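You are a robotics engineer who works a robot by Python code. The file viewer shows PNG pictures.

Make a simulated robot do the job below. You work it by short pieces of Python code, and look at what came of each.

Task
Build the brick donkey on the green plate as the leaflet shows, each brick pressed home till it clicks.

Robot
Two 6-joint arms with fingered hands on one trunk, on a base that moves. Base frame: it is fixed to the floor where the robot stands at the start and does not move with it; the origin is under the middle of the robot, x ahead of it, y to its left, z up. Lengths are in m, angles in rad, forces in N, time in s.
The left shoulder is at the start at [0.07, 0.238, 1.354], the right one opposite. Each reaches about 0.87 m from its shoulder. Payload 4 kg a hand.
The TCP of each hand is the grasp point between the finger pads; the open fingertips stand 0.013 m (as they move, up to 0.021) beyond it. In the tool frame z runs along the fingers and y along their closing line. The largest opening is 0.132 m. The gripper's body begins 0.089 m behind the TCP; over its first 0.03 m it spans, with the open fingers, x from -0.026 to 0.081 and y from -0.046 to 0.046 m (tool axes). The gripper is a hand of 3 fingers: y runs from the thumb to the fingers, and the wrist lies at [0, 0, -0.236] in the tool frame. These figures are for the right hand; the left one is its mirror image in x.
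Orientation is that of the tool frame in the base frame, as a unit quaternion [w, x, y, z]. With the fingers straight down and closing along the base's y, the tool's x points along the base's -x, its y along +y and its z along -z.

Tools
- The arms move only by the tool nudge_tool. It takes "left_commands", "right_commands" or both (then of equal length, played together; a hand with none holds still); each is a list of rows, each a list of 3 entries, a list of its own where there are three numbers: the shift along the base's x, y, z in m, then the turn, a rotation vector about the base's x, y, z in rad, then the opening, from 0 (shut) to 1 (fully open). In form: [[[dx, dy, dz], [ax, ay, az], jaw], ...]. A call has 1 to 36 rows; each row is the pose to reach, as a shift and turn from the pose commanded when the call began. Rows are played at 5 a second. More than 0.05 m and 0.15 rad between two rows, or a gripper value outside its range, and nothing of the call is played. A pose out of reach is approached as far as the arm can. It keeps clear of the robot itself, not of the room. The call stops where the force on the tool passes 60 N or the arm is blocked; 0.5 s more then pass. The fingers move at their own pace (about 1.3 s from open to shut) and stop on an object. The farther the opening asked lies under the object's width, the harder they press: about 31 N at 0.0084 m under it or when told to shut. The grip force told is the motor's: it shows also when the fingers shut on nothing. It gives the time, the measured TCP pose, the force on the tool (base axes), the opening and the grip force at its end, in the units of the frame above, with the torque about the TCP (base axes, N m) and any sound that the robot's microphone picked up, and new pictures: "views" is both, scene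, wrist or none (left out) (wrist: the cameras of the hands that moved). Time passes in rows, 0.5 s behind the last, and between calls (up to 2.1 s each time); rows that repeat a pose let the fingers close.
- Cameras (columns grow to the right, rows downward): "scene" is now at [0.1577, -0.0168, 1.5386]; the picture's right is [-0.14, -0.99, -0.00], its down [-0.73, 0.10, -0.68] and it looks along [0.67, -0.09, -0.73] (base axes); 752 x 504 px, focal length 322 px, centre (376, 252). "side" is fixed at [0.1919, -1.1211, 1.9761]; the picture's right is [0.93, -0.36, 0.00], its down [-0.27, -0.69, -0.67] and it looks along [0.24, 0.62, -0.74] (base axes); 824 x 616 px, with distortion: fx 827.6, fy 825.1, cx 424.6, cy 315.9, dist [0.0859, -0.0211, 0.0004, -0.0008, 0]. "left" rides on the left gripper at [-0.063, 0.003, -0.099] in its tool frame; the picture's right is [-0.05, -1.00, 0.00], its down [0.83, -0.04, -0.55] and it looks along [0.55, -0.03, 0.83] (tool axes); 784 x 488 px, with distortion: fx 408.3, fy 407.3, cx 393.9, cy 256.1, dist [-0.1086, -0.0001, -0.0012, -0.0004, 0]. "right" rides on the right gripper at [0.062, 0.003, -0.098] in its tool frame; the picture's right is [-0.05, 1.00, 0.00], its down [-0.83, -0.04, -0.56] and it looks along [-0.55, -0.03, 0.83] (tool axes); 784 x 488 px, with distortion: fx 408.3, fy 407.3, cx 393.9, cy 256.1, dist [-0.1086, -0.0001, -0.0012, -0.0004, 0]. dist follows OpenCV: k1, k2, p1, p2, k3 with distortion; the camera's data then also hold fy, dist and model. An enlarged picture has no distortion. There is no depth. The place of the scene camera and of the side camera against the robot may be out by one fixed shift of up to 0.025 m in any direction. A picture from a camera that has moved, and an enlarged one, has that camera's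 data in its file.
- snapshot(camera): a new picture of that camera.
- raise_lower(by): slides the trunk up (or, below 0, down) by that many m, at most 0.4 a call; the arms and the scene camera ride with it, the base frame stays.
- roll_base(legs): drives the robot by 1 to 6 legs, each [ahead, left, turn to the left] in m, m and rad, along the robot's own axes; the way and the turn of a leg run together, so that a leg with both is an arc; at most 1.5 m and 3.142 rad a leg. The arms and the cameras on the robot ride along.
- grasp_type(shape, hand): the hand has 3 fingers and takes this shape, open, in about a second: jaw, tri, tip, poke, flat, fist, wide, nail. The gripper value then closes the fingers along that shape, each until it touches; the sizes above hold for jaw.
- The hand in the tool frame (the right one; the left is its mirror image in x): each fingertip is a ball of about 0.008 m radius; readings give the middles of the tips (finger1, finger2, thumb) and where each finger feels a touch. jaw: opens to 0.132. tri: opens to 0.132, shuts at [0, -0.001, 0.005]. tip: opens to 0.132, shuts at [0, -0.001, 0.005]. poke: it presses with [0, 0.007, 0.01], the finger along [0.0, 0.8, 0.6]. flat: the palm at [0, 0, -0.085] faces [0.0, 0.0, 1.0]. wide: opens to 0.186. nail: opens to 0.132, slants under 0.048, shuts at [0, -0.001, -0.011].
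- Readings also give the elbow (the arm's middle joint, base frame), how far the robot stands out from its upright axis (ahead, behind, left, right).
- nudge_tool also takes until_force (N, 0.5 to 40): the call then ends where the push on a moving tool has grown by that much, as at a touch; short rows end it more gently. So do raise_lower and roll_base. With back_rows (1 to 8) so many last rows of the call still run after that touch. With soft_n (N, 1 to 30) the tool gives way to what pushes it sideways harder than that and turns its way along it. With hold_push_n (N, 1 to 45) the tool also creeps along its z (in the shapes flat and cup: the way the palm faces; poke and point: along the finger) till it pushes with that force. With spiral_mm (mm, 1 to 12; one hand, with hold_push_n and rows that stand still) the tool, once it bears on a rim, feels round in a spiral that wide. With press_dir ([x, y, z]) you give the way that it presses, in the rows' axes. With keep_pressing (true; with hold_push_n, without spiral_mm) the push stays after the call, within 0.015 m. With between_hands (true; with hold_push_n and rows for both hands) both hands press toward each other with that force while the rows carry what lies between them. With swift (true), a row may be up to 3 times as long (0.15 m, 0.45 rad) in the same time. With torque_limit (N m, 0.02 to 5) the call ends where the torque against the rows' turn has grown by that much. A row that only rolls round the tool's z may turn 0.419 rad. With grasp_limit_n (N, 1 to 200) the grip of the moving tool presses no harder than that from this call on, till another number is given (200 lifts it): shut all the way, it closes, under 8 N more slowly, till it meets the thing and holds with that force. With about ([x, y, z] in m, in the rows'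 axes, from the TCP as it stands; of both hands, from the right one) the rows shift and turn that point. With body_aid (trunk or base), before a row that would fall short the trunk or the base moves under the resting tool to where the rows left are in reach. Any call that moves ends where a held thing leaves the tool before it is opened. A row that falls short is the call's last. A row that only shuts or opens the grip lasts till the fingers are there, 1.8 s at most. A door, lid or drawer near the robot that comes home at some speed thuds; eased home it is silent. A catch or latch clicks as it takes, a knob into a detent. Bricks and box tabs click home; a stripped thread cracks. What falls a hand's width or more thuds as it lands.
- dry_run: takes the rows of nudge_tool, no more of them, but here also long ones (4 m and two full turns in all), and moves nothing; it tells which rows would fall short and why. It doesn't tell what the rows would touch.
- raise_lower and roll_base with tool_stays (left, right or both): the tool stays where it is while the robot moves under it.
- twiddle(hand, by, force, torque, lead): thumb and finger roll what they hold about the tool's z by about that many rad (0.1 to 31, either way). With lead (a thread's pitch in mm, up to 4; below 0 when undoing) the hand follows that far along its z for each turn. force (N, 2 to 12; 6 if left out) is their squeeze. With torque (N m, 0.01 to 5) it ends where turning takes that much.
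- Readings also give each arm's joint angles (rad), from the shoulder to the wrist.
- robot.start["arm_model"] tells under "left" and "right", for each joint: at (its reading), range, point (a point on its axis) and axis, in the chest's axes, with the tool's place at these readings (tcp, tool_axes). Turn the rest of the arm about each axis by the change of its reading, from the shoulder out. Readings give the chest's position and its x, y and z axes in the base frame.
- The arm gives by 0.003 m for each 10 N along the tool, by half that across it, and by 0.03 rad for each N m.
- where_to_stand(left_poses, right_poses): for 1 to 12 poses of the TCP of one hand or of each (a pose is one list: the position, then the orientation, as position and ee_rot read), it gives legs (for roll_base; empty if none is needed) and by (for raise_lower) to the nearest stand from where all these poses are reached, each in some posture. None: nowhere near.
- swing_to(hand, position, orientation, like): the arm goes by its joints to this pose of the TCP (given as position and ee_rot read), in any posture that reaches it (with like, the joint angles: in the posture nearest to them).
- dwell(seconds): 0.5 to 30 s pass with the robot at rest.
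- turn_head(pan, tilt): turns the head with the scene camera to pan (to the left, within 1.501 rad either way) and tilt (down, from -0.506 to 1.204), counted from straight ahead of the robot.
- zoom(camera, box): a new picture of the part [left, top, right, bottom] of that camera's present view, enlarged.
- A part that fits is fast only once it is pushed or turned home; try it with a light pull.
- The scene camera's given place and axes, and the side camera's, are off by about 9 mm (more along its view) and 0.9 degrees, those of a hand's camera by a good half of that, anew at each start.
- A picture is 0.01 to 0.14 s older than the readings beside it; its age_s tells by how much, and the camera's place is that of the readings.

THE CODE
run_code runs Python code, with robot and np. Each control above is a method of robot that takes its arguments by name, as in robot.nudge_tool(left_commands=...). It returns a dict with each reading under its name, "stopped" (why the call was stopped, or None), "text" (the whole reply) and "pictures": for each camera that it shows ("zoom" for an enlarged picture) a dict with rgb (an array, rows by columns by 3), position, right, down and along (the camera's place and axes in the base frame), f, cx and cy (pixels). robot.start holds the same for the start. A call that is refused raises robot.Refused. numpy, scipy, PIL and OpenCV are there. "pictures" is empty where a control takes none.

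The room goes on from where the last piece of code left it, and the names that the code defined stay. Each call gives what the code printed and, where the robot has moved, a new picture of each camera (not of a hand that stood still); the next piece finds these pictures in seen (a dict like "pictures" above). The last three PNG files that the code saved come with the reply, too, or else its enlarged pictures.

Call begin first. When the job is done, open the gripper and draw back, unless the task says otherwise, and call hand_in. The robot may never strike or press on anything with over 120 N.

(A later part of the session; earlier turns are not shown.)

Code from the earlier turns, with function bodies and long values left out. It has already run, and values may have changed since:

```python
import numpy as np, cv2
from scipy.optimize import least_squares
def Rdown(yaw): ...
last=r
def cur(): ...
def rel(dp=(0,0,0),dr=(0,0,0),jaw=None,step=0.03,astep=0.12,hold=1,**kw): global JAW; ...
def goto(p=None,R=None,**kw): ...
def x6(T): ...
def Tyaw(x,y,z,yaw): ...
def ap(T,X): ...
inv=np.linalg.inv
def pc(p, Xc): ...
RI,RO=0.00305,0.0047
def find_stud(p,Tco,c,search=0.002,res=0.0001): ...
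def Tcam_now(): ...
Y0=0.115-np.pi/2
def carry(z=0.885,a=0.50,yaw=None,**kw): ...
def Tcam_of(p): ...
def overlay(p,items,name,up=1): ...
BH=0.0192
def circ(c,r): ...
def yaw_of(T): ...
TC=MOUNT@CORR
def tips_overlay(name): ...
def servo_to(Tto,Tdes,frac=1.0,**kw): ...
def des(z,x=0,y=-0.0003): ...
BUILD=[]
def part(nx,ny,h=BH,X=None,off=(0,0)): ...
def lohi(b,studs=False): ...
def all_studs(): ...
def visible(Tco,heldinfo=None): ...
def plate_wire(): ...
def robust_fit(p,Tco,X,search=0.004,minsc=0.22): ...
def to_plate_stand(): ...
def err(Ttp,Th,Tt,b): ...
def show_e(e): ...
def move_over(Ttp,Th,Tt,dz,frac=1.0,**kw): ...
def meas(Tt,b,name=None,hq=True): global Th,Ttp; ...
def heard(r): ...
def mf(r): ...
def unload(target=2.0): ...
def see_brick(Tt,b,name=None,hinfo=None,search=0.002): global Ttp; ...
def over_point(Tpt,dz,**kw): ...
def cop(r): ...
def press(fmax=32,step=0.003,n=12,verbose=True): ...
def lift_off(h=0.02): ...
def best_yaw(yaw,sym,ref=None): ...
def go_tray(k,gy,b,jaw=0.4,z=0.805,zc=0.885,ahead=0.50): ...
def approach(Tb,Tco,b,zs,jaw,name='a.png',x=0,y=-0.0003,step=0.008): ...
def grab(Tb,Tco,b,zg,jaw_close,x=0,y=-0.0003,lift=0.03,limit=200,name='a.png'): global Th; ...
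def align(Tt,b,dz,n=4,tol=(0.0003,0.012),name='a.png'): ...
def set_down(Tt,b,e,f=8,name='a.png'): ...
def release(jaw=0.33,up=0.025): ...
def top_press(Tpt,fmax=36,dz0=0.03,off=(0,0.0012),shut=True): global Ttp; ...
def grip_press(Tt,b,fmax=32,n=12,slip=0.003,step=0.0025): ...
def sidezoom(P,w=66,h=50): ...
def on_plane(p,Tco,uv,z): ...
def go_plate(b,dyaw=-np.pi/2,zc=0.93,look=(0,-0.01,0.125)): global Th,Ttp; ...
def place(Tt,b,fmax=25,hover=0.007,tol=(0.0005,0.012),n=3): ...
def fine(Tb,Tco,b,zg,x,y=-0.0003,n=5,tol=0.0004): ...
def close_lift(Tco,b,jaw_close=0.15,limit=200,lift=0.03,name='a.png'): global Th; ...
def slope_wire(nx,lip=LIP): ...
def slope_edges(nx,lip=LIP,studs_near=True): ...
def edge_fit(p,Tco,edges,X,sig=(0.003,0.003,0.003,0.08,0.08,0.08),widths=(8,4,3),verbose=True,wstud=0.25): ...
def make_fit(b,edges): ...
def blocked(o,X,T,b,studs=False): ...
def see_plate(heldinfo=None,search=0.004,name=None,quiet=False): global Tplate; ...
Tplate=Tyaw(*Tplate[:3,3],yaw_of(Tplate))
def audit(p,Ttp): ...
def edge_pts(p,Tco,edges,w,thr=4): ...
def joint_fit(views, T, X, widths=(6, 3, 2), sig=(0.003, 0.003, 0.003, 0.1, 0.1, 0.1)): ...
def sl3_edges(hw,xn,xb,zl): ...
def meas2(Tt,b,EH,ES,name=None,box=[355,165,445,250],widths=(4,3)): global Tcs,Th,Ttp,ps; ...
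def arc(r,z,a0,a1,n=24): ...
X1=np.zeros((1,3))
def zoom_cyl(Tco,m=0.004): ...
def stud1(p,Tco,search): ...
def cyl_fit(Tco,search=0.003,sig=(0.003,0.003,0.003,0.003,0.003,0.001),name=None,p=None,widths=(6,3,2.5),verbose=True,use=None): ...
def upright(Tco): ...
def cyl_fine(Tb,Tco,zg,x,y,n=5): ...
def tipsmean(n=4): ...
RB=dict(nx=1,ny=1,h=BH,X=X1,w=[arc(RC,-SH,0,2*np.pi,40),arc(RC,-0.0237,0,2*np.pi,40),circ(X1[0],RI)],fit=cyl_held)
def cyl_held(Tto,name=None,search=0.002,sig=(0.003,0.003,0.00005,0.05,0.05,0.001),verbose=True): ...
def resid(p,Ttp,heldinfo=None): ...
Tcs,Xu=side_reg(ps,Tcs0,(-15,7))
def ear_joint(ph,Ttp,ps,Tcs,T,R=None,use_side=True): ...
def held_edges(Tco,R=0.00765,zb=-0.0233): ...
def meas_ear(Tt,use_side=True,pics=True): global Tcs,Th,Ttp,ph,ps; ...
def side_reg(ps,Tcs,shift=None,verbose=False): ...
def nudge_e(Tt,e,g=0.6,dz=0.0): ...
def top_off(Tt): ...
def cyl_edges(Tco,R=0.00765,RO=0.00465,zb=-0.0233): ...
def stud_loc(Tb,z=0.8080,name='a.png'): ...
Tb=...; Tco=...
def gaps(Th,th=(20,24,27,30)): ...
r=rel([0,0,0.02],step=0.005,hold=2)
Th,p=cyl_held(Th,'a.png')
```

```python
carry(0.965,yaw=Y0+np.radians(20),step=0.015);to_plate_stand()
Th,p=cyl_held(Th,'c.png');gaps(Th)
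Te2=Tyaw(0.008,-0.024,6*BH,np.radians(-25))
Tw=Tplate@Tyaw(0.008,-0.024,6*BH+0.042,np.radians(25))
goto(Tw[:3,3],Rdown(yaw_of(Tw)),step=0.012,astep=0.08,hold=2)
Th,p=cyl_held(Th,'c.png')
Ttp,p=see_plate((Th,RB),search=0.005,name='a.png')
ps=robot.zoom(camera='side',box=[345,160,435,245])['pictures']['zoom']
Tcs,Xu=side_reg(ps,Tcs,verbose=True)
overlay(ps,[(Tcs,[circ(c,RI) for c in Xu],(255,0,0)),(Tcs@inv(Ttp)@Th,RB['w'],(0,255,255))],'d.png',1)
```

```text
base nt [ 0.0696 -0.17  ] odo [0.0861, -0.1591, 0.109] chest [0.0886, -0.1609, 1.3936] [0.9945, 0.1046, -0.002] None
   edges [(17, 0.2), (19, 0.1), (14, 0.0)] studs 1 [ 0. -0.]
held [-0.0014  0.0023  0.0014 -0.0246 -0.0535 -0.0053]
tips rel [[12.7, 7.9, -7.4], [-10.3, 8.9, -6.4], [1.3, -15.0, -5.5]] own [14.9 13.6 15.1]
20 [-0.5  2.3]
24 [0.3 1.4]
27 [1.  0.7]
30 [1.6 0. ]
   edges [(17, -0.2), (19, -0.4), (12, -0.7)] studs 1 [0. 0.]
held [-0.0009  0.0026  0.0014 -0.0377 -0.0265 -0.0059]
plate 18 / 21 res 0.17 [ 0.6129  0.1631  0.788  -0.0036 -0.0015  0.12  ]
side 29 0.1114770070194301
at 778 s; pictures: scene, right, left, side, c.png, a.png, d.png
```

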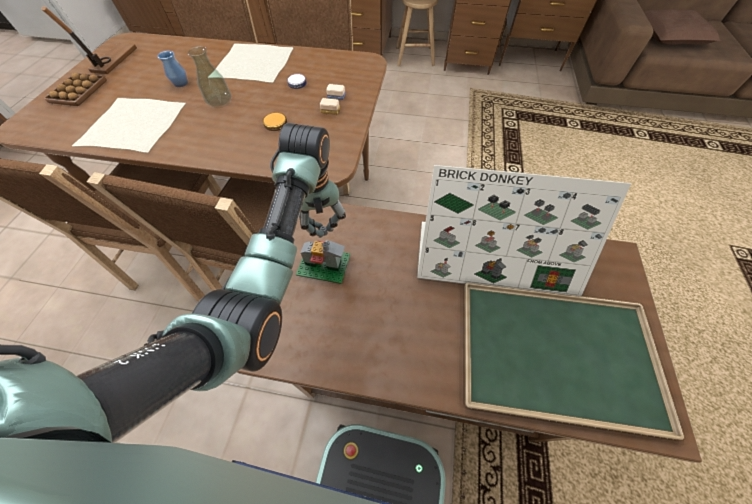

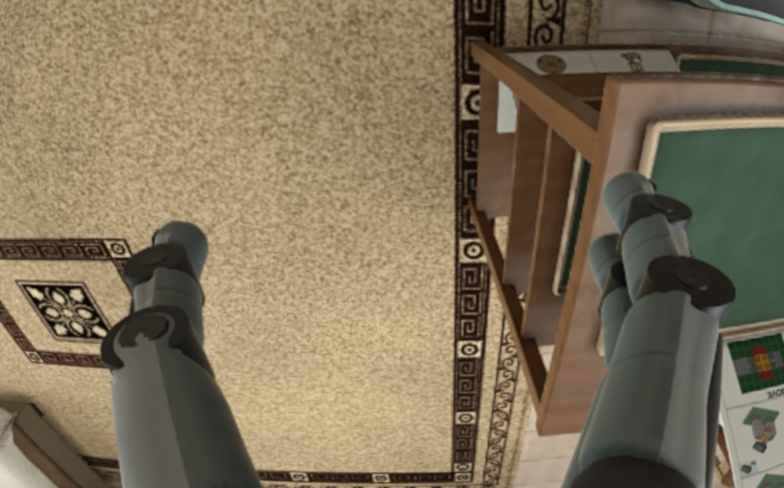

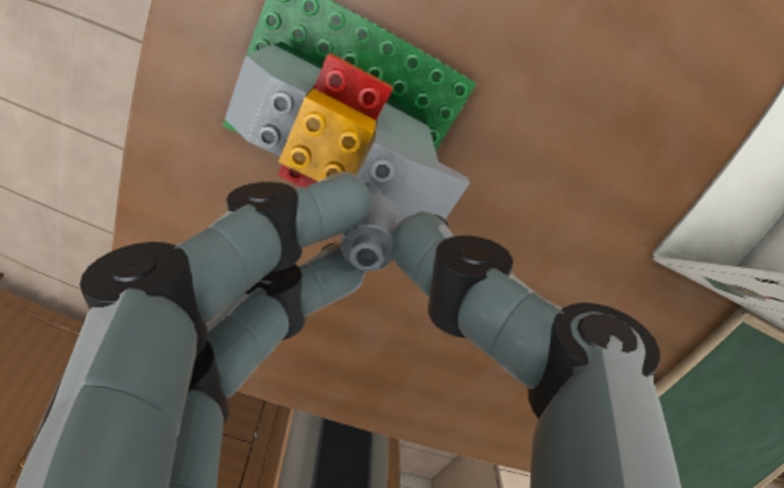

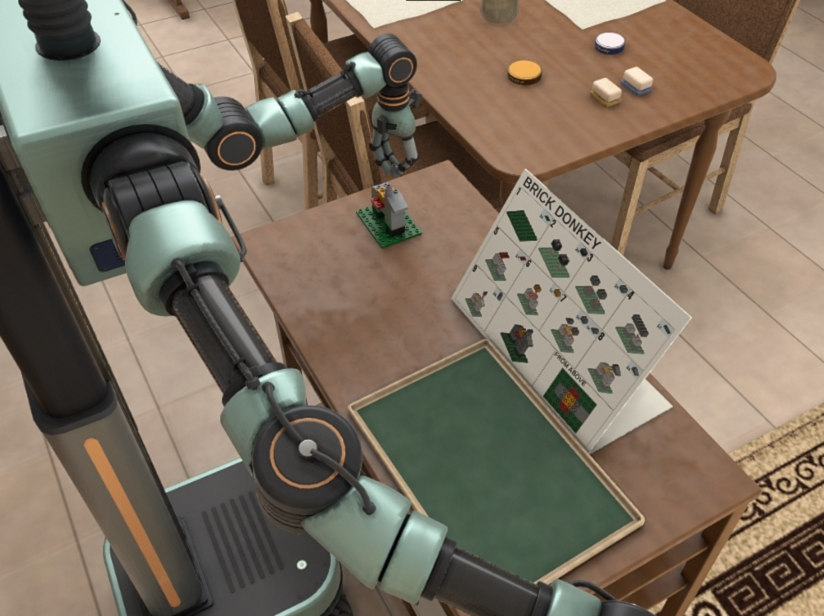

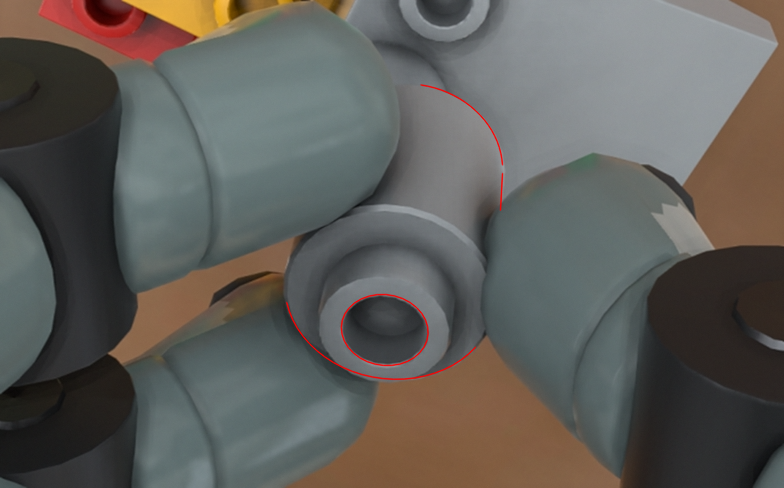

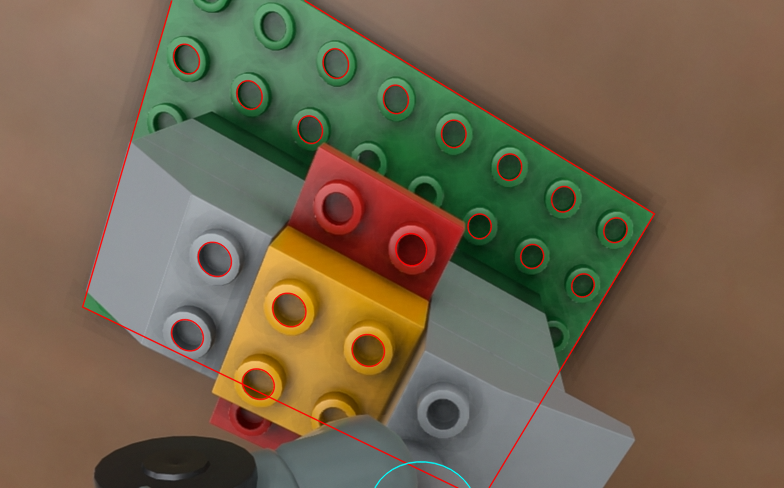

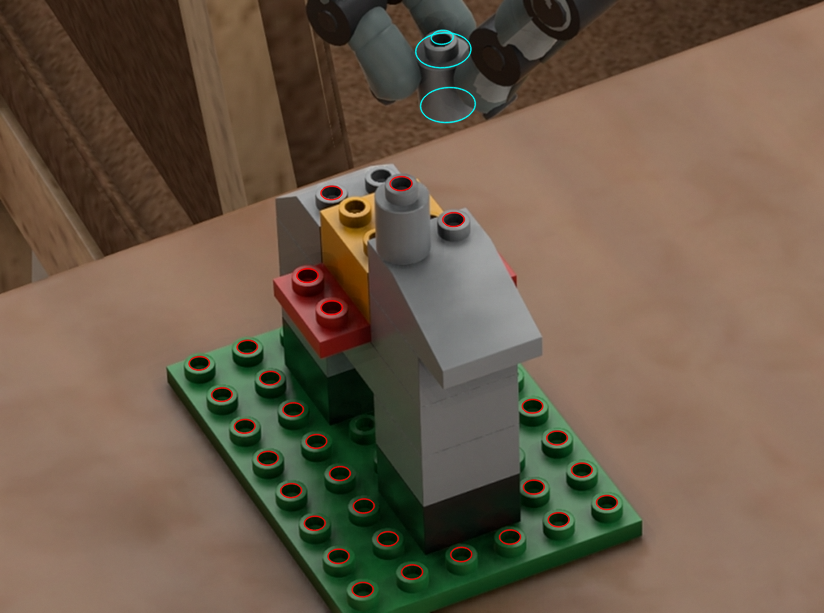

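```python
e=meas_ear(Tyaw(0.008,-0.024,6*BH,np.radians(25)),pics=False);gaps(Th)
move_over(Ttp,Th,Te2,0.036,1.0,step=0.006,astep=0.06,hold=2)
e=meas_ear(Te2,use_side=False,pics=False);gaps(Th)
move_over(Ttp,Th,Te2,0.022,1.0,step=0.004,astep=0.06,hold=2)
e=meas_ear(Te2,use_side=False);gaps(Th);print(mf(last))
```

```text
stud scores 0.41 0.59
  tri [  6.78 -22.   158.66] [-0.13  0.07  0.54  0.21]
  R 7.65 [(16, -0.6), (18, -0.2), (12, -0.8)]
  held [-0.0014  0.0026  0.0007 -0.0436 -0.0321 -0.0059]
  err mm [ 0.56  1.47 43.49] mrad [-36.  -35.3 -14.2]
tips rel [[12.9, 7.7, -6.2], [-10.1, 8.7, -5.8], [1.5, -15.2, -5.1]] own [15.  13.3 15.3]
20 [-0.7  2.5]
24 [0.2 1.7]
27 [0.8 1. ]
30 [1.4 0.3]
  stud scores 0.47 None
  R 7.65 [(16, -0.6), (19, 0.0), (13, 0.8)]
  held [-0.0014  0.0023  0.0007 -0.0345 -0.0208 -0.006 ]
  err mm [-0.11 -0.33 36.1 ] mrad [ 3.5 12.9  7.3]
tips rel [[12.9, 8.0, -6.2], [-10.1, 9.0, -6.0], [1.5, -14.9, -4.9]] own [15.2 13.5 15. ]
20 [-0.4  2.4]
24 [0.5 1.5]
27 [1.1 0.9]
30 [1.7 0.2]
  stud scores 0.46 None
  R 7.65 [(14, -0.4), (19, 0.1), (13, 0.3)]
  held [-0.0014  0.0022  0.0007 -0.0338 -0.0187 -0.006 ]
  err mm [ 0.14 -0.33 21.97] mrad [ 3.5  3.5 -0.2]
tips rel [[12.9, 8.1, -6.2], [-10.1, 9.0, -6.0], [1.5, -14.8, -4.9]] own [15.2 13.5 14.9]
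20 [-0.3  2.4]
24 [0.6 1.5]
27 [1.2 0.8]
30 [1.8 0.2]
[ 0.33 -0.23 -0.19]
at 783 s; pictures: scene, left, side, a.png, d.png, c.png
```

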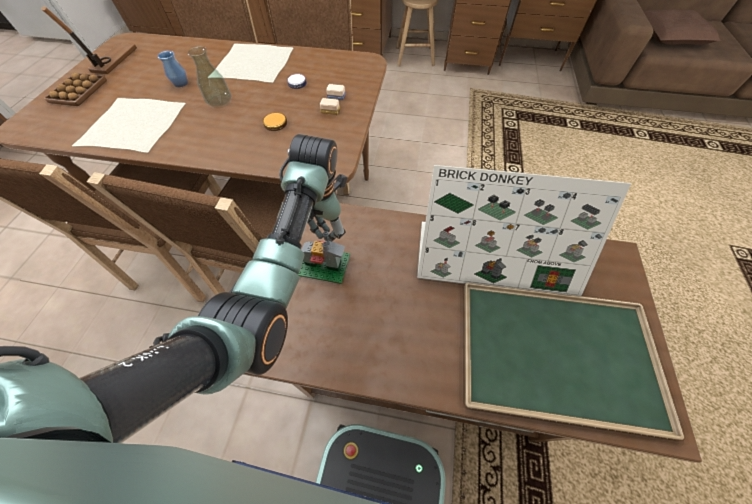

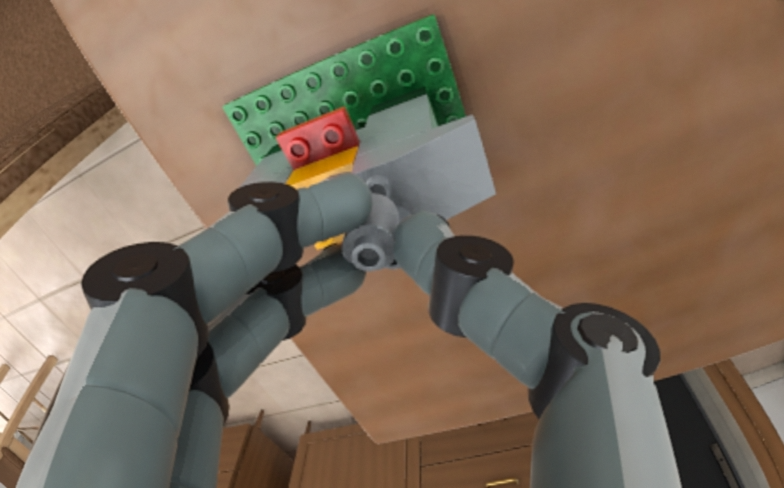

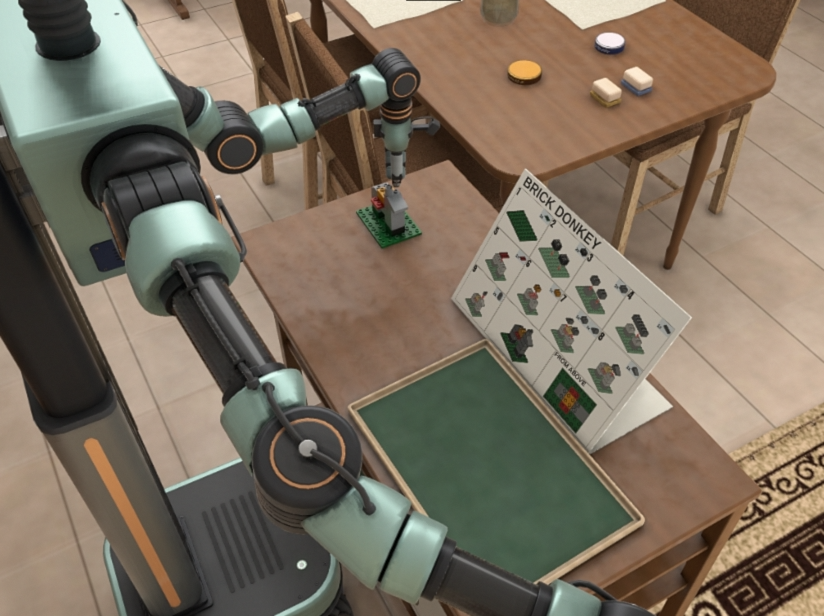

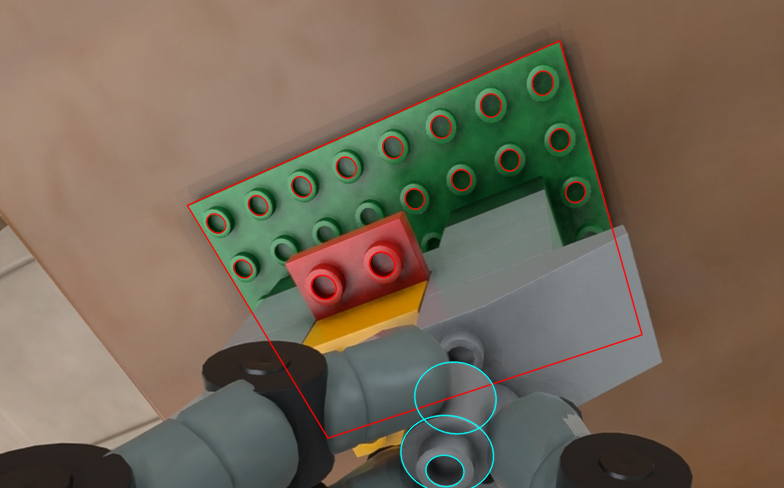

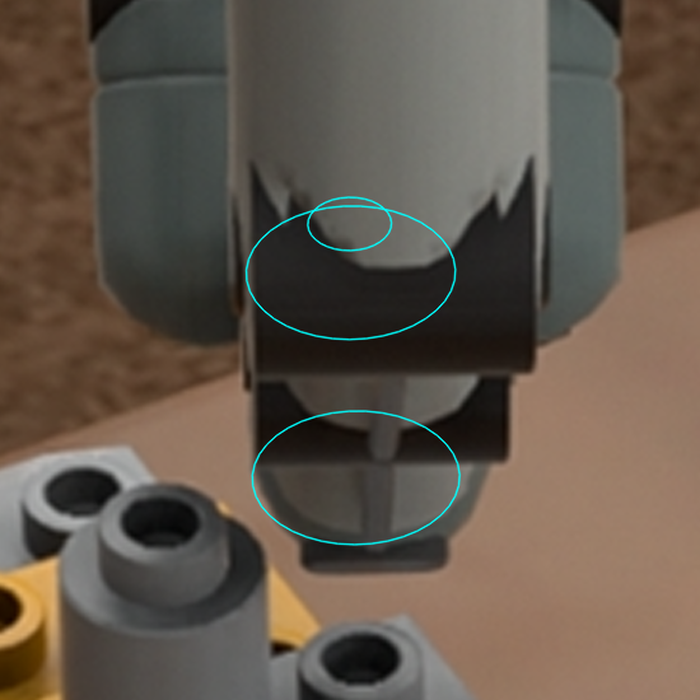

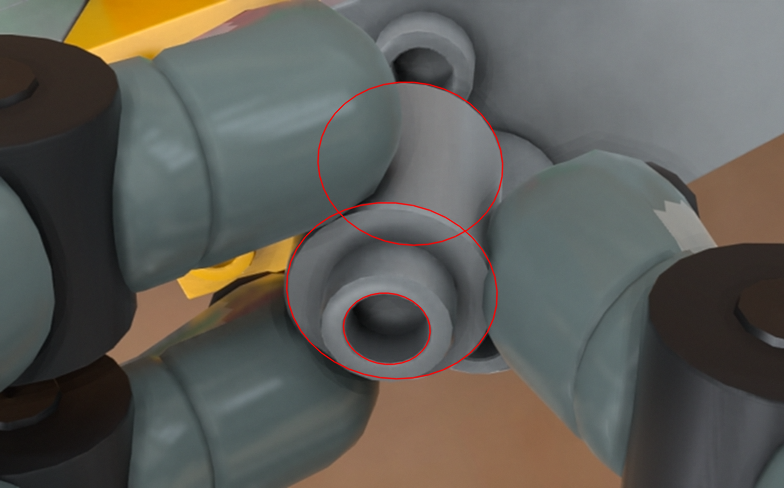

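```python
for b in BUILD:
    if b['name']=='head': b['T']=Tyaw(0,-0.04015,5*BH,-np.pi/2)
    if b['name']=='ear1': b['T']=Tyaw(-0.008,-0.0243,6*BH,0)
Te2=Tyaw(0.008,-0.02415,6*BH,np.radians(-25.5))
ref=Tcs.copy()
def moved(): 
    u=pc(ps,ap(Tcs,[[0,-0.024,0.096]]))-pc(ps,ap(ref,[[0,-0.024,0.096]]));return (u[0]/3.3).round(2)
for z in (0.017,0.012,0.008):
    Rw=(Tplate@Te2)[:3,:3]
    r=rel(Rw@np.r_[-(e[:2]-[0.00015,0])*0.5,z-e[2]],step=0.0012,hold=2);print('F',mf(r))
    e=meas_ear(Te2,use_side=False);print('  model moved mm',moved())
    if np.abs(mf(r)).max()>1.5 or np.hypot(*e[:2])>0.0012: break
gaps(Th)
```

```text
F [-0.41 -0.35  0.04]
  stud scores 0.47 None
  R 7.65 [(15, -0.5), (19, 0.0), (14, 0.2)]
  held [-0.0014  0.0022  0.0007 -0.0342 -0.0182 -0.006 ]
  err mm [-0.63 -0.05 17.09] mrad [3.3 3.9 8.6]
  model moved mm [-0.07 -0.07]
F [ 0.48 -0.27 -0.27]
  stud scores 0.48 None
  R 7.65 [(15, -0.5), (19, 0.0), (13, 0.0)]
  held [-0.0014  0.0022  0.0007 -0.034  -0.0187 -0.006 ]
  err mm [ 0.01 -0.37 11.28] mrad [3.2 3.5 8.6]
  model moved mm [-0.03 -0.05]
F [ 0.03 -0.2   0.06]
  stud scores 0.49 None
  R 7.65 [(15, -1.0), (19, 0.0), (14, 0.0)]
  held [-0.0014  0.0022  0.0007 -0.0342 -0.0182 -0.006 ]
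  err mm [ 0.77 -0.17  8.78] mrad [3.4 3.8 8.6]
  model moved mm [-0.04 -0.06]
tips rel [[12.9, 8.1, -6.1], [-10.1, 9.1, -6.0], [1.5, -14.8, -4.9]] own [15.3 13.5 14.9]
20 [-0.3  2.4]
24 [0.6 1.5]
27 [1.2 0.8]
30 [1.8 0.2]
at 787 s; pictures: scene, left, side, a.png, d.png, c.png
```

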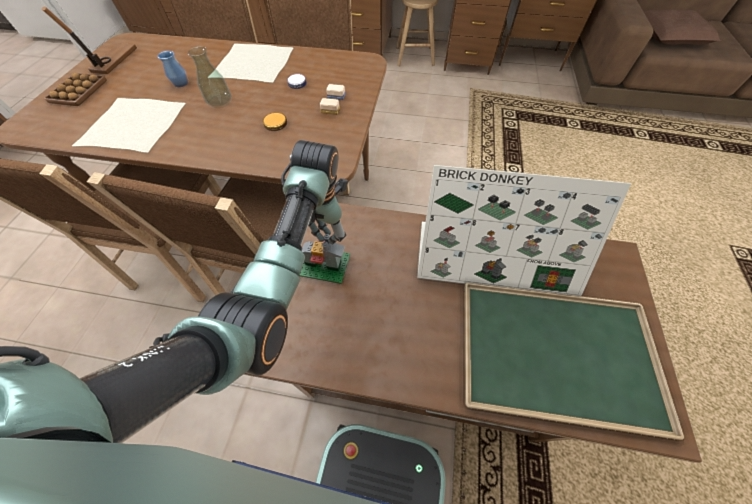

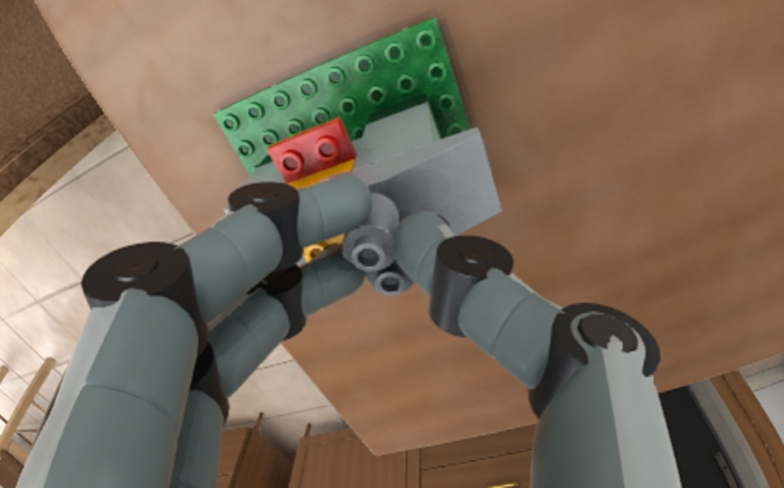

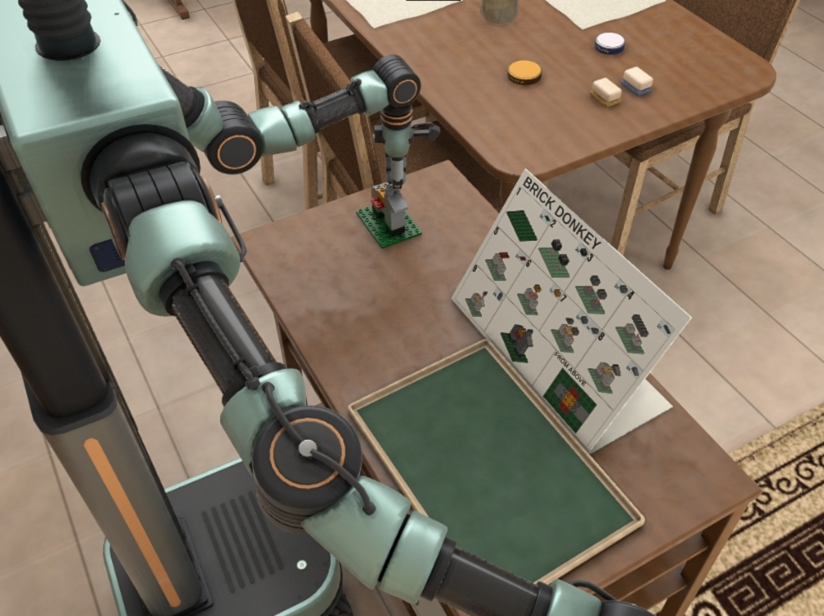

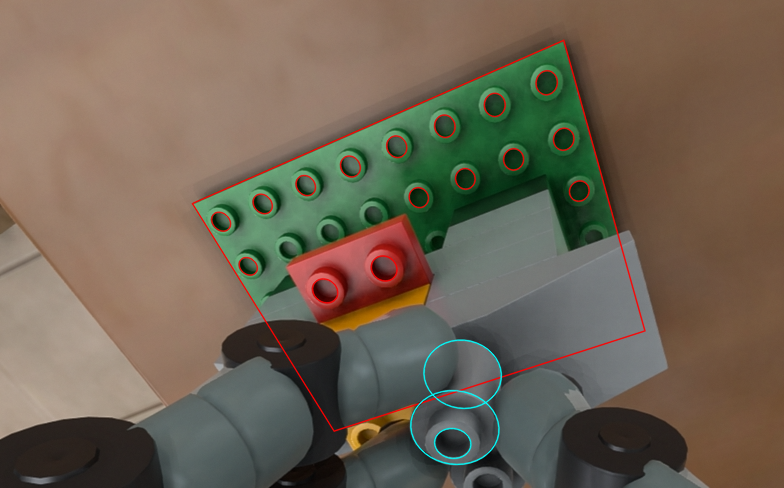

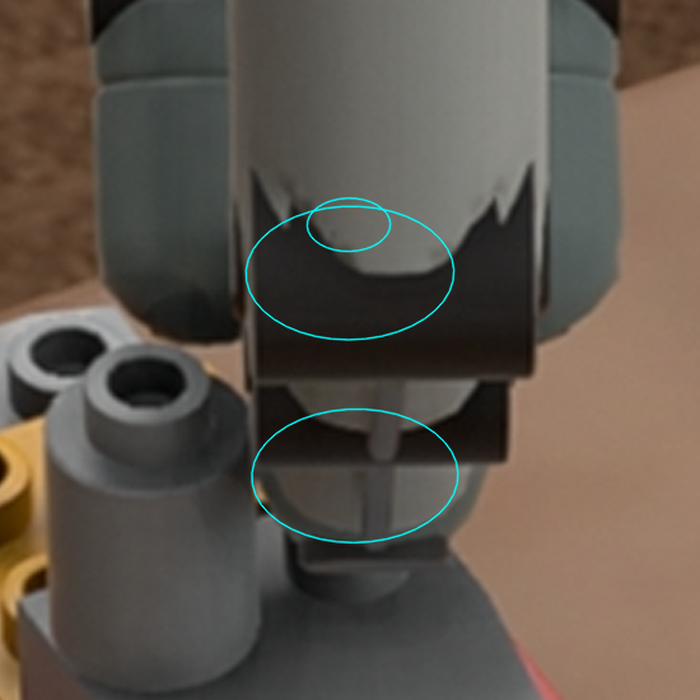

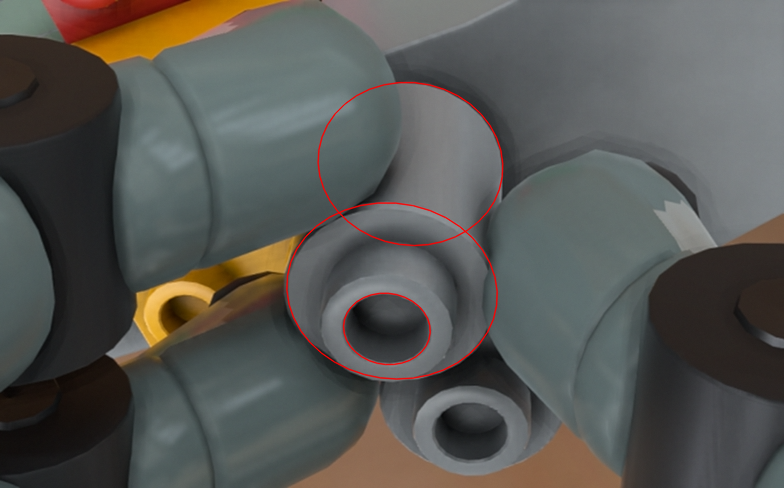

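```python
def meas_ear2(pics=True):
    global Ttp
    e=meas_ear(Te2,use_side=False,pics=pics)
    X=np.array([-0.008,-0.0243,6*BH]);Tc=inv(TC)@Ttp
    q=zoom_cyl(Tc@Tyaw(X[0],X[1],X[2],0),0.004);f=find_stud(q,Tc,X,0.002)
    if f is not None and f[1]>0.25:
        s=least_squares(lambda z:pc(q,ap(Tc,X+[z[0],z[1],0]))-f[0],[0.,0.]);print('  ear1 off',(s.x*1000).round(2),round(f[1],2))
        Ttp=Ttp@Tyaw(s.x[0],s.x[1],0,0);e=err(Ttp,Th,Te2,RB);show_e(e)
    print('  model moved mm',moved())
    return e
e=meas_ear2(False)
for i in range(6):
    nudge_e(Te2,e,0.55,max(-0.0015,min(0,0.0057-e[2])))
    e=meas_ear2()
    if np.hypot(*e[:2])<0.00035 and e[2]<0.0066: break
```

```text
stud scores 0.49 None
  R 7.65 [(15, -1.0), (19, 0.0), (14, -0.0)]
  held [-0.0014  0.0022  0.0007 -0.0342 -0.0181 -0.006 ]
  err mm [ 0.77 -0.19  8.78] mrad [3.4 3.9 8.7]
  ear1 off [-0.26  0.21] 0.48
  err mm [ 1.1  -0.27  8.78] mrad [3.4 3.9 8.7]
  model moved mm [-0.03 -0.07]
F [0.14 0.23 0.17] [-1.8 37. ] 
  stud scores 0.48 None
  R 7.65 [(15, -1.0), (19, -0.2), (14, -0.0)]
  held [-0.0014  0.0022  0.0007 -0.0344 -0.0184 -0.006 ]
  err mm [-0.5   0.68  6.92] mrad [2.8 4.1 8.4]
  ear1 off [-0.25  0.19] 0.48
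  err mm [-0.19  0.61  6.92] mrad [2.8 4.1 8.4]
  model moved mm [-0.03 -0.08]
F [0.13 0.09 0.14] [-1.7 -1.2] 
  stud scores 0.49 None
  R 7.65 [(15, -1.0), (19, 0.0), (14, -0.0)]
  held [-0.0014  0.0022  0.0007 -0.0343 -0.0181 -0.006 ]
  err mm [-0.19 -0.37  6.24] mrad [3.1 4.2 8.6]
  ear1 off [-0.26  0.24] 0.48
  err mm [ 0.16 -0.47  6.24] mrad [3.1 4.2 8.6]
  model moved mm [-0.02 -0.08]
F [-0.48  0.07  0.2 ] [-13.8 -20.9] 
  stud scores 0.49 None
  R 7.65 [(17, -1.0), (19, 0.0), (14, 0.0)]
  held [-0.0014  0.0022  0.0007 -0.0342 -0.019  -0.006 ]
  err mm [-0.72  0.14  5.45] mrad [3.  3.1 8.5]
  ear1 off [-0.28  0.21] 0.48
  err mm [-0.38  0.07  5.45] mrad [3.  3.1 8.5]
  model moved mm [-0.02 -0.09]
F [-0.24  0.16  0.49] [ 3.1 17.9] 
  stud scores 0.48 None
  R 7.65 [(16, -1.1), (19, -0.0), (14, 0.1)]
  held [-0.0014  0.0022  0.0007 -0.0339 -0.0191 -0.006 ]
  err mm [0.07 0.68 5.61] mrad [3.5 2.9 8.5]
  ear1 off [-0.22  0.19] 0.48
  err mm [0.35 0.6  5.61] mrad [3.5 2.9 8.5]
  model moved mm [-0.02 -0.09]
F [-0.01  0.17 -0.08] [-19.9  27.8] 
  stud scores 0.49 None
  R 7.65 [(15, -0.8), (19, 0.1), (13, -0.0)]
  held [-0.0014  0.0022  0.0007 -0.034  -0.0186 -0.006 ]
  err mm [ 0.44 -0.24  5.94] mrad [3.6 3.4 8.5]
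  ear1 off [-0.23  0.22] 0.48
  err mm [ 0.75 -0.34  5.94] mrad [3.6 3.4 8.5]
  model moved mm [-0.02 -0.08]
F [0.06 0.04 0.15] [-10.8   9.5] 
  stud scores 0.49 None
  R 7.65 [(15, -1.0), (19, 0.1), (14, -0.0)]
  held [-0.0014  0.0022  0.0007 -0.0343 -0.0186 -0.006 ]
  err mm [ 0.09 -0.08  5.73] mrad [3.2 3.6 8.5]
  ear1 off [-0.22  0.23] 0.48
  err mm [ 0.39 -0.19  5.73] mrad [3.2 3.6 8.5]
  model moved mm [-0.01 -0.09]
at 792 s; pictures: scene, left, side, a.png, d.png, c.png
```

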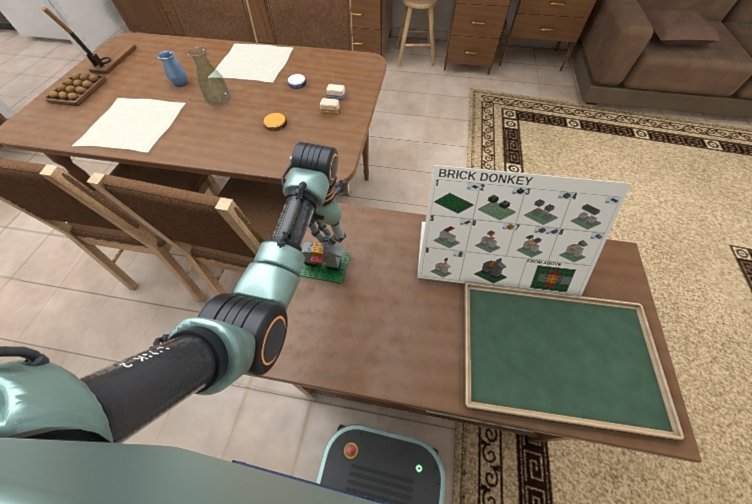

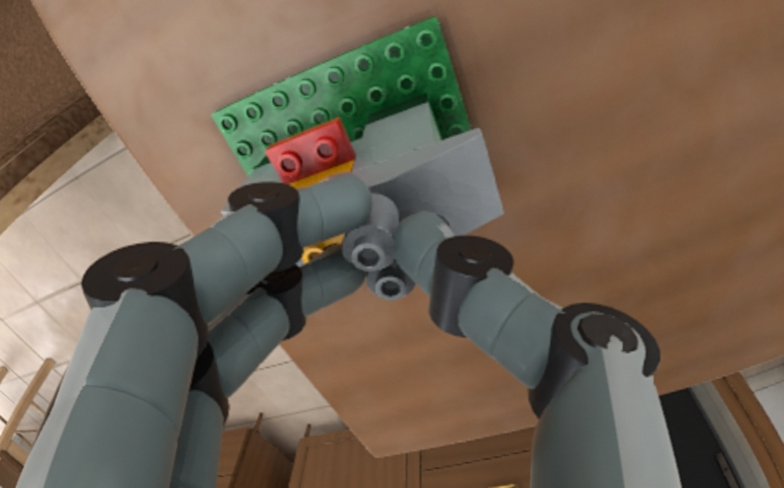

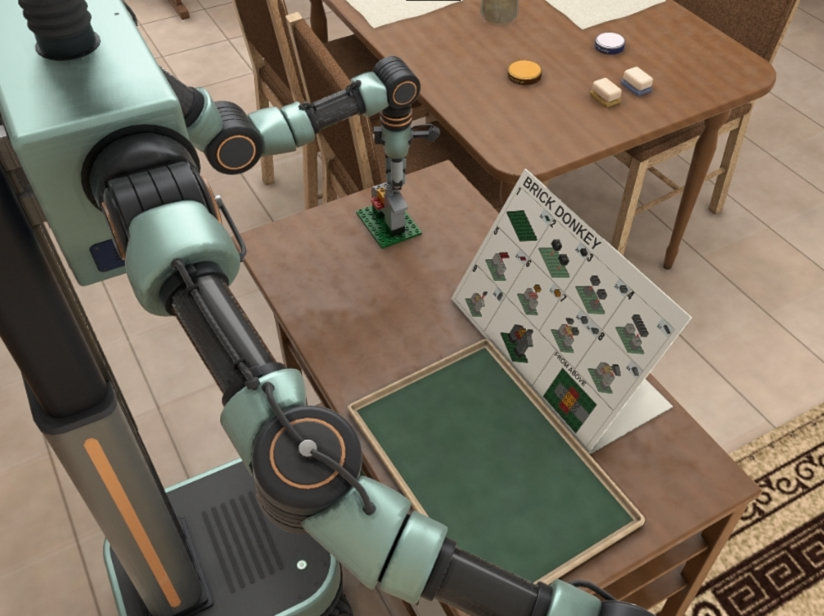

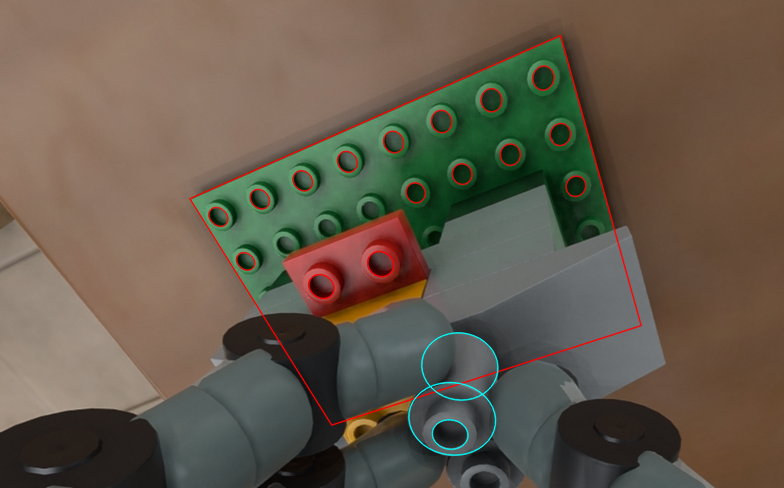

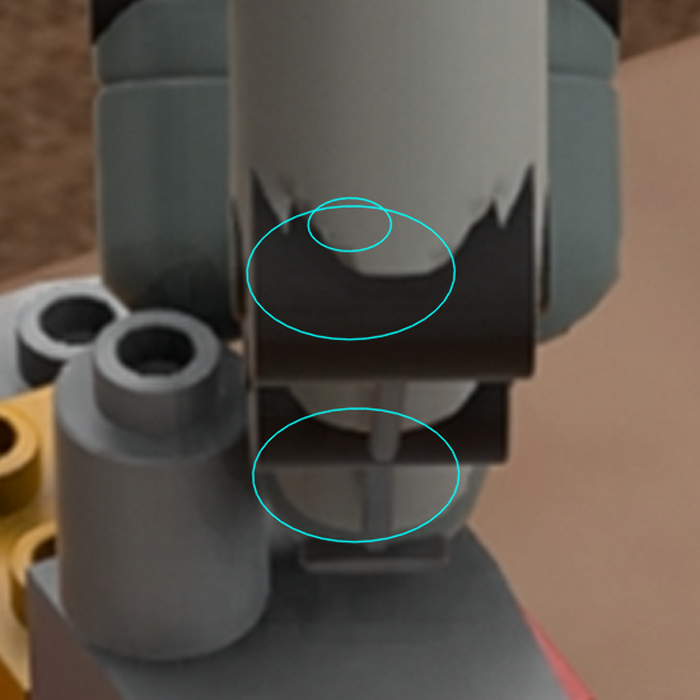

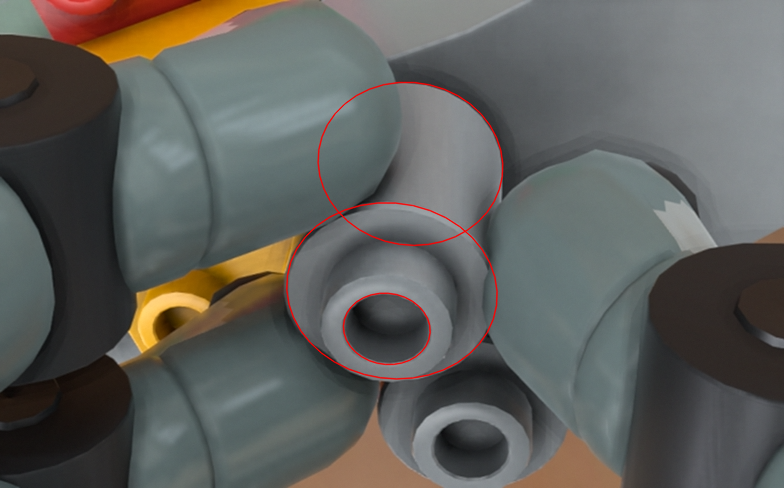

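```python
nudge_e(Te2,e,0.4,-(e[2]-0.0032));e=meas_ear2()
```

```text
F [-0.4  -0.74  1.07] [-13.8  -9.7] 
  stud scores 0.49 None
  R 7.65 [(15, -0.8), (19, 0.0), (10, 0.3)]
  held [-0.0015  0.0022  0.0007 -0.0563 -0.0151 -0.0063]
  err mm [-0.38 -0.23  3.14] mrad [-18.2   7.3  11.7]
  ear1 off [-0.19  0.03] 0.49
  err mm [-0.19 -0.18  3.14] mrad [-18.2   7.3  11.7]
  model moved mm [-0.22  0.15]
at 793 s; pictures: scene, side, a.png, d.png, c.png
```

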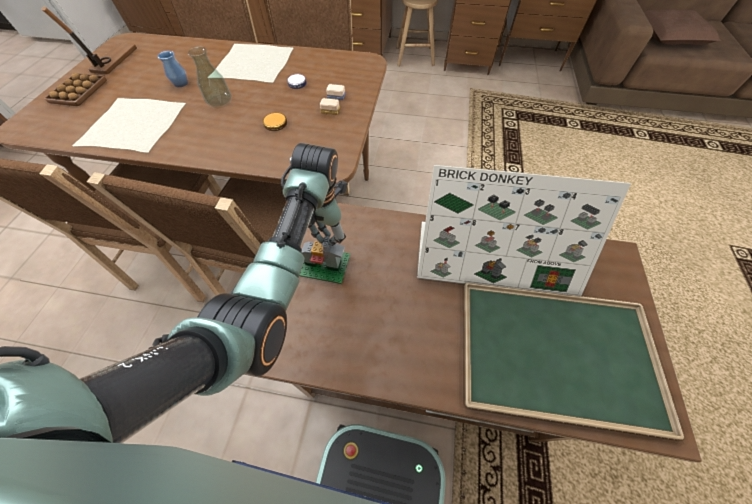

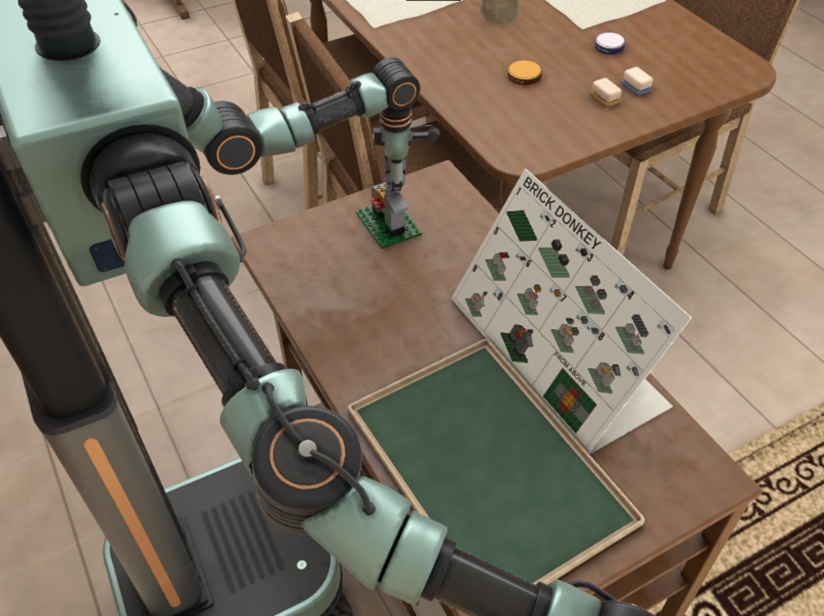

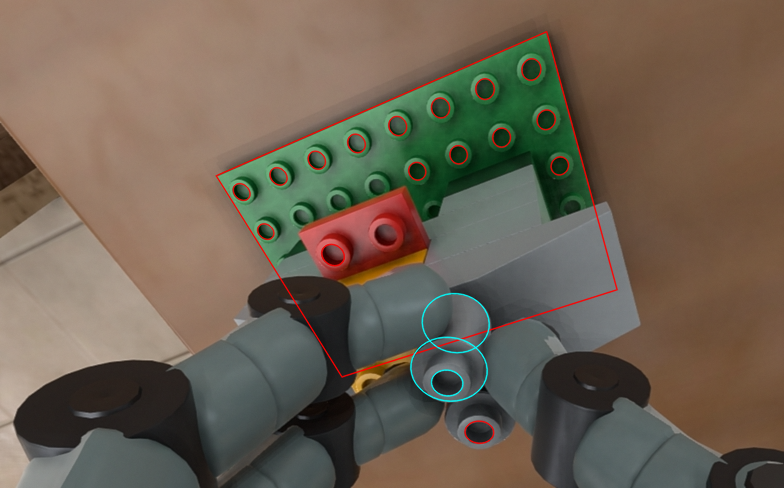

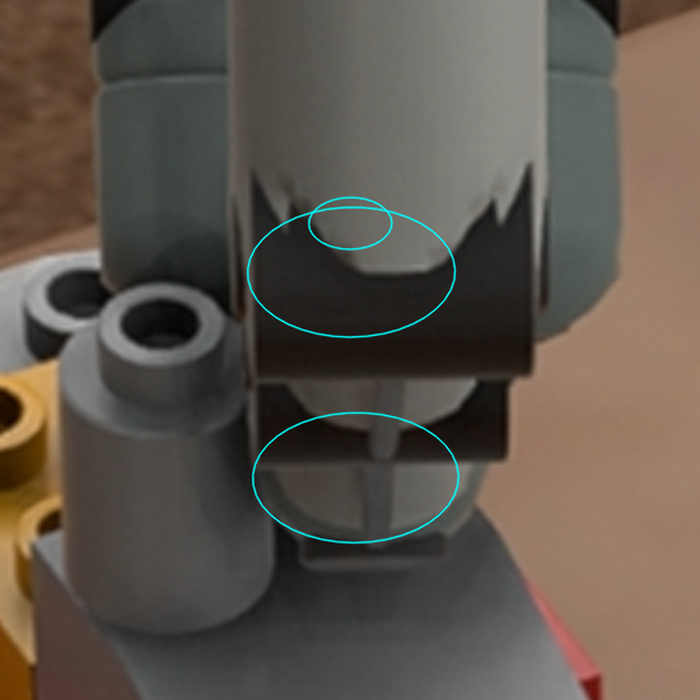

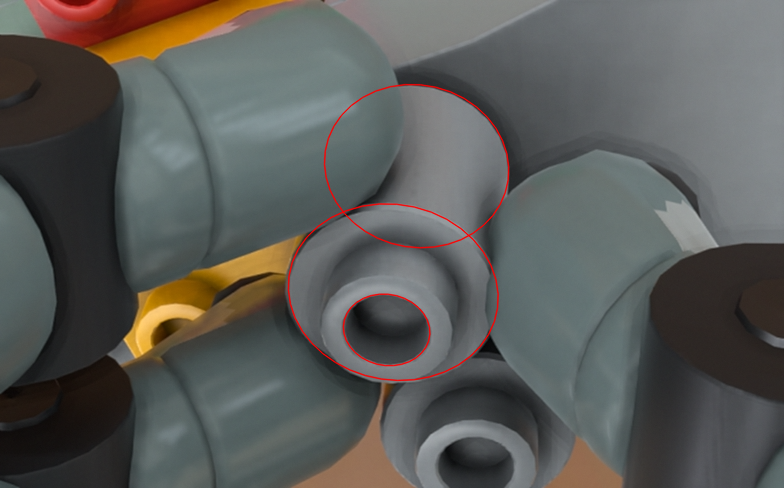

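```python
r=rel([0,0,-0.0007],jaw=0.0,step=0.001,hold=3,grasp_limit_n=5);heard(r)
e=meas_ear2(False)
for i in range(5):
    d=top_off(Te2);lat=np.clip(-d[:2]*0.4,-0.0003,0.0003)
    r=rel(Tplate[:3,:3]@np.r_[lat,-0.0013],step=0.001,hold=2);ck='click' in r['text'];print('F',mf(r),cop(r).round(1),'gap',r['left_finger_gap'],'CLICK' if ck else '')
    e=meas_ear2()
    if ck or mf(r)[2]>7 or abs(Th[0,3])>0.0028: break
```

```text
left_wrist_force: [0.5, 0.2, 3.1] | left_mean force: [-0.18, -0.63, 3.16] | left_finger_gap: 0.0043 | left_grip_force: 4.4 | left_touch: [[-0.0061, 0.0055, 0.0048], [0.0074, 0.0069, 0.0063], [-0.0005, -0.0048, 0.0047]]
  stud scores 0.5 None
  R 7.65 [(13, 0.2), (8, -0.2), (7, -1.7)]
  held [-0.0017  0.0029  0.0006 -0.0526 -0.0419 -0.0055]
  err mm [-0.12  0.48  2.59] mrad [-12.8 -19.5  12. ]
  ear1 off [-0.24  0.06] 0.48
  err mm [0.13 0.53 2.59] mrad [-12.8 -19.5  12. ]
  model moved mm [-0.23  0.08]
F [-0.48  0.39  3.48] [-9.7 -4.3] gap 0.0044 
  stud scores 0.49 None
  R 7.65 [(12, -1.3), (19, -0.2), (2, -0.3)]
  held [-0.0018  0.0028  0.0006 -0.0734 -0.0136 -0.0067]
  err mm [-0.58 -0.1   1.65] mrad [-34.6   8.6  11.5]
  ear1 off [-0.25  0.24] 0.49
  err mm [-0.25 -0.21  1.65] mrad [-34.6   8.6  11.5]
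  model moved mm [-0.21  0.07]
F [-0.69 -0.07  3.27] [8.9 0.3] gap 0.0044 
  stud scores 0.52 None
  R 7.65 [(14, -1.6), (19, -0.0), (5, 0.1)]
  held [-0.0019  0.0027  0.0006 -0.0654 -0.028  -0.0061]
  err mm [-0.49 -0.27 -0.08] mrad [-25.9  -4.7  11.9]
  ear1 off [-0.2   0.03] 0.48
  err mm [-0.3  -0.21 -0.08] mrad [-25.9  -4.7  11.9]
  model moved mm [-0.22  0.08]
F [-0.76  0.07  2.99] [-3.4 -3.6] gap 0.0044 
  stud scores 0.52 None
  R 7.65 [(15, -1.5), (19, -0.2), (4, 0.0)]
  held [-0.0019  0.0028  0.0006 -0.0676 -0.0287 -0.0061]
  err mm [-0.54 -0.23 -0.14] mrad [-27.9  -5.7  11.9]
  ear1 off [-0.22  0.06] 0.48
  err mm [-0.32 -0.18 -0.14] mrad [-27.9  -5.7  11.9]
  model moved mm [-0.22  0.08]
F [-0.24  0.57  5.19] [ 2.5 -1.4] gap 0.0044 CLICK
  stud scores 0.5 None
  R 7.65 [(14, -2.1), (19, -0.1), (6, 0.2)]
  held [-0.0021  0.0027  0.0006 -0.0481 -0.0212 -0.0062]
  err mm [-0.75 -0.23 -0.86] mrad [-7.3  1.7 12.1]
  ear1 off [-0.2   0.08] 0.49
  err mm [-0.53 -0.22 -0.86] mrad [-7.3  1.7 12.1]
  model moved mm [-0.2   0.08]
at 798 s; pictures: scene, left, side, a.png, d.png, c.png
```

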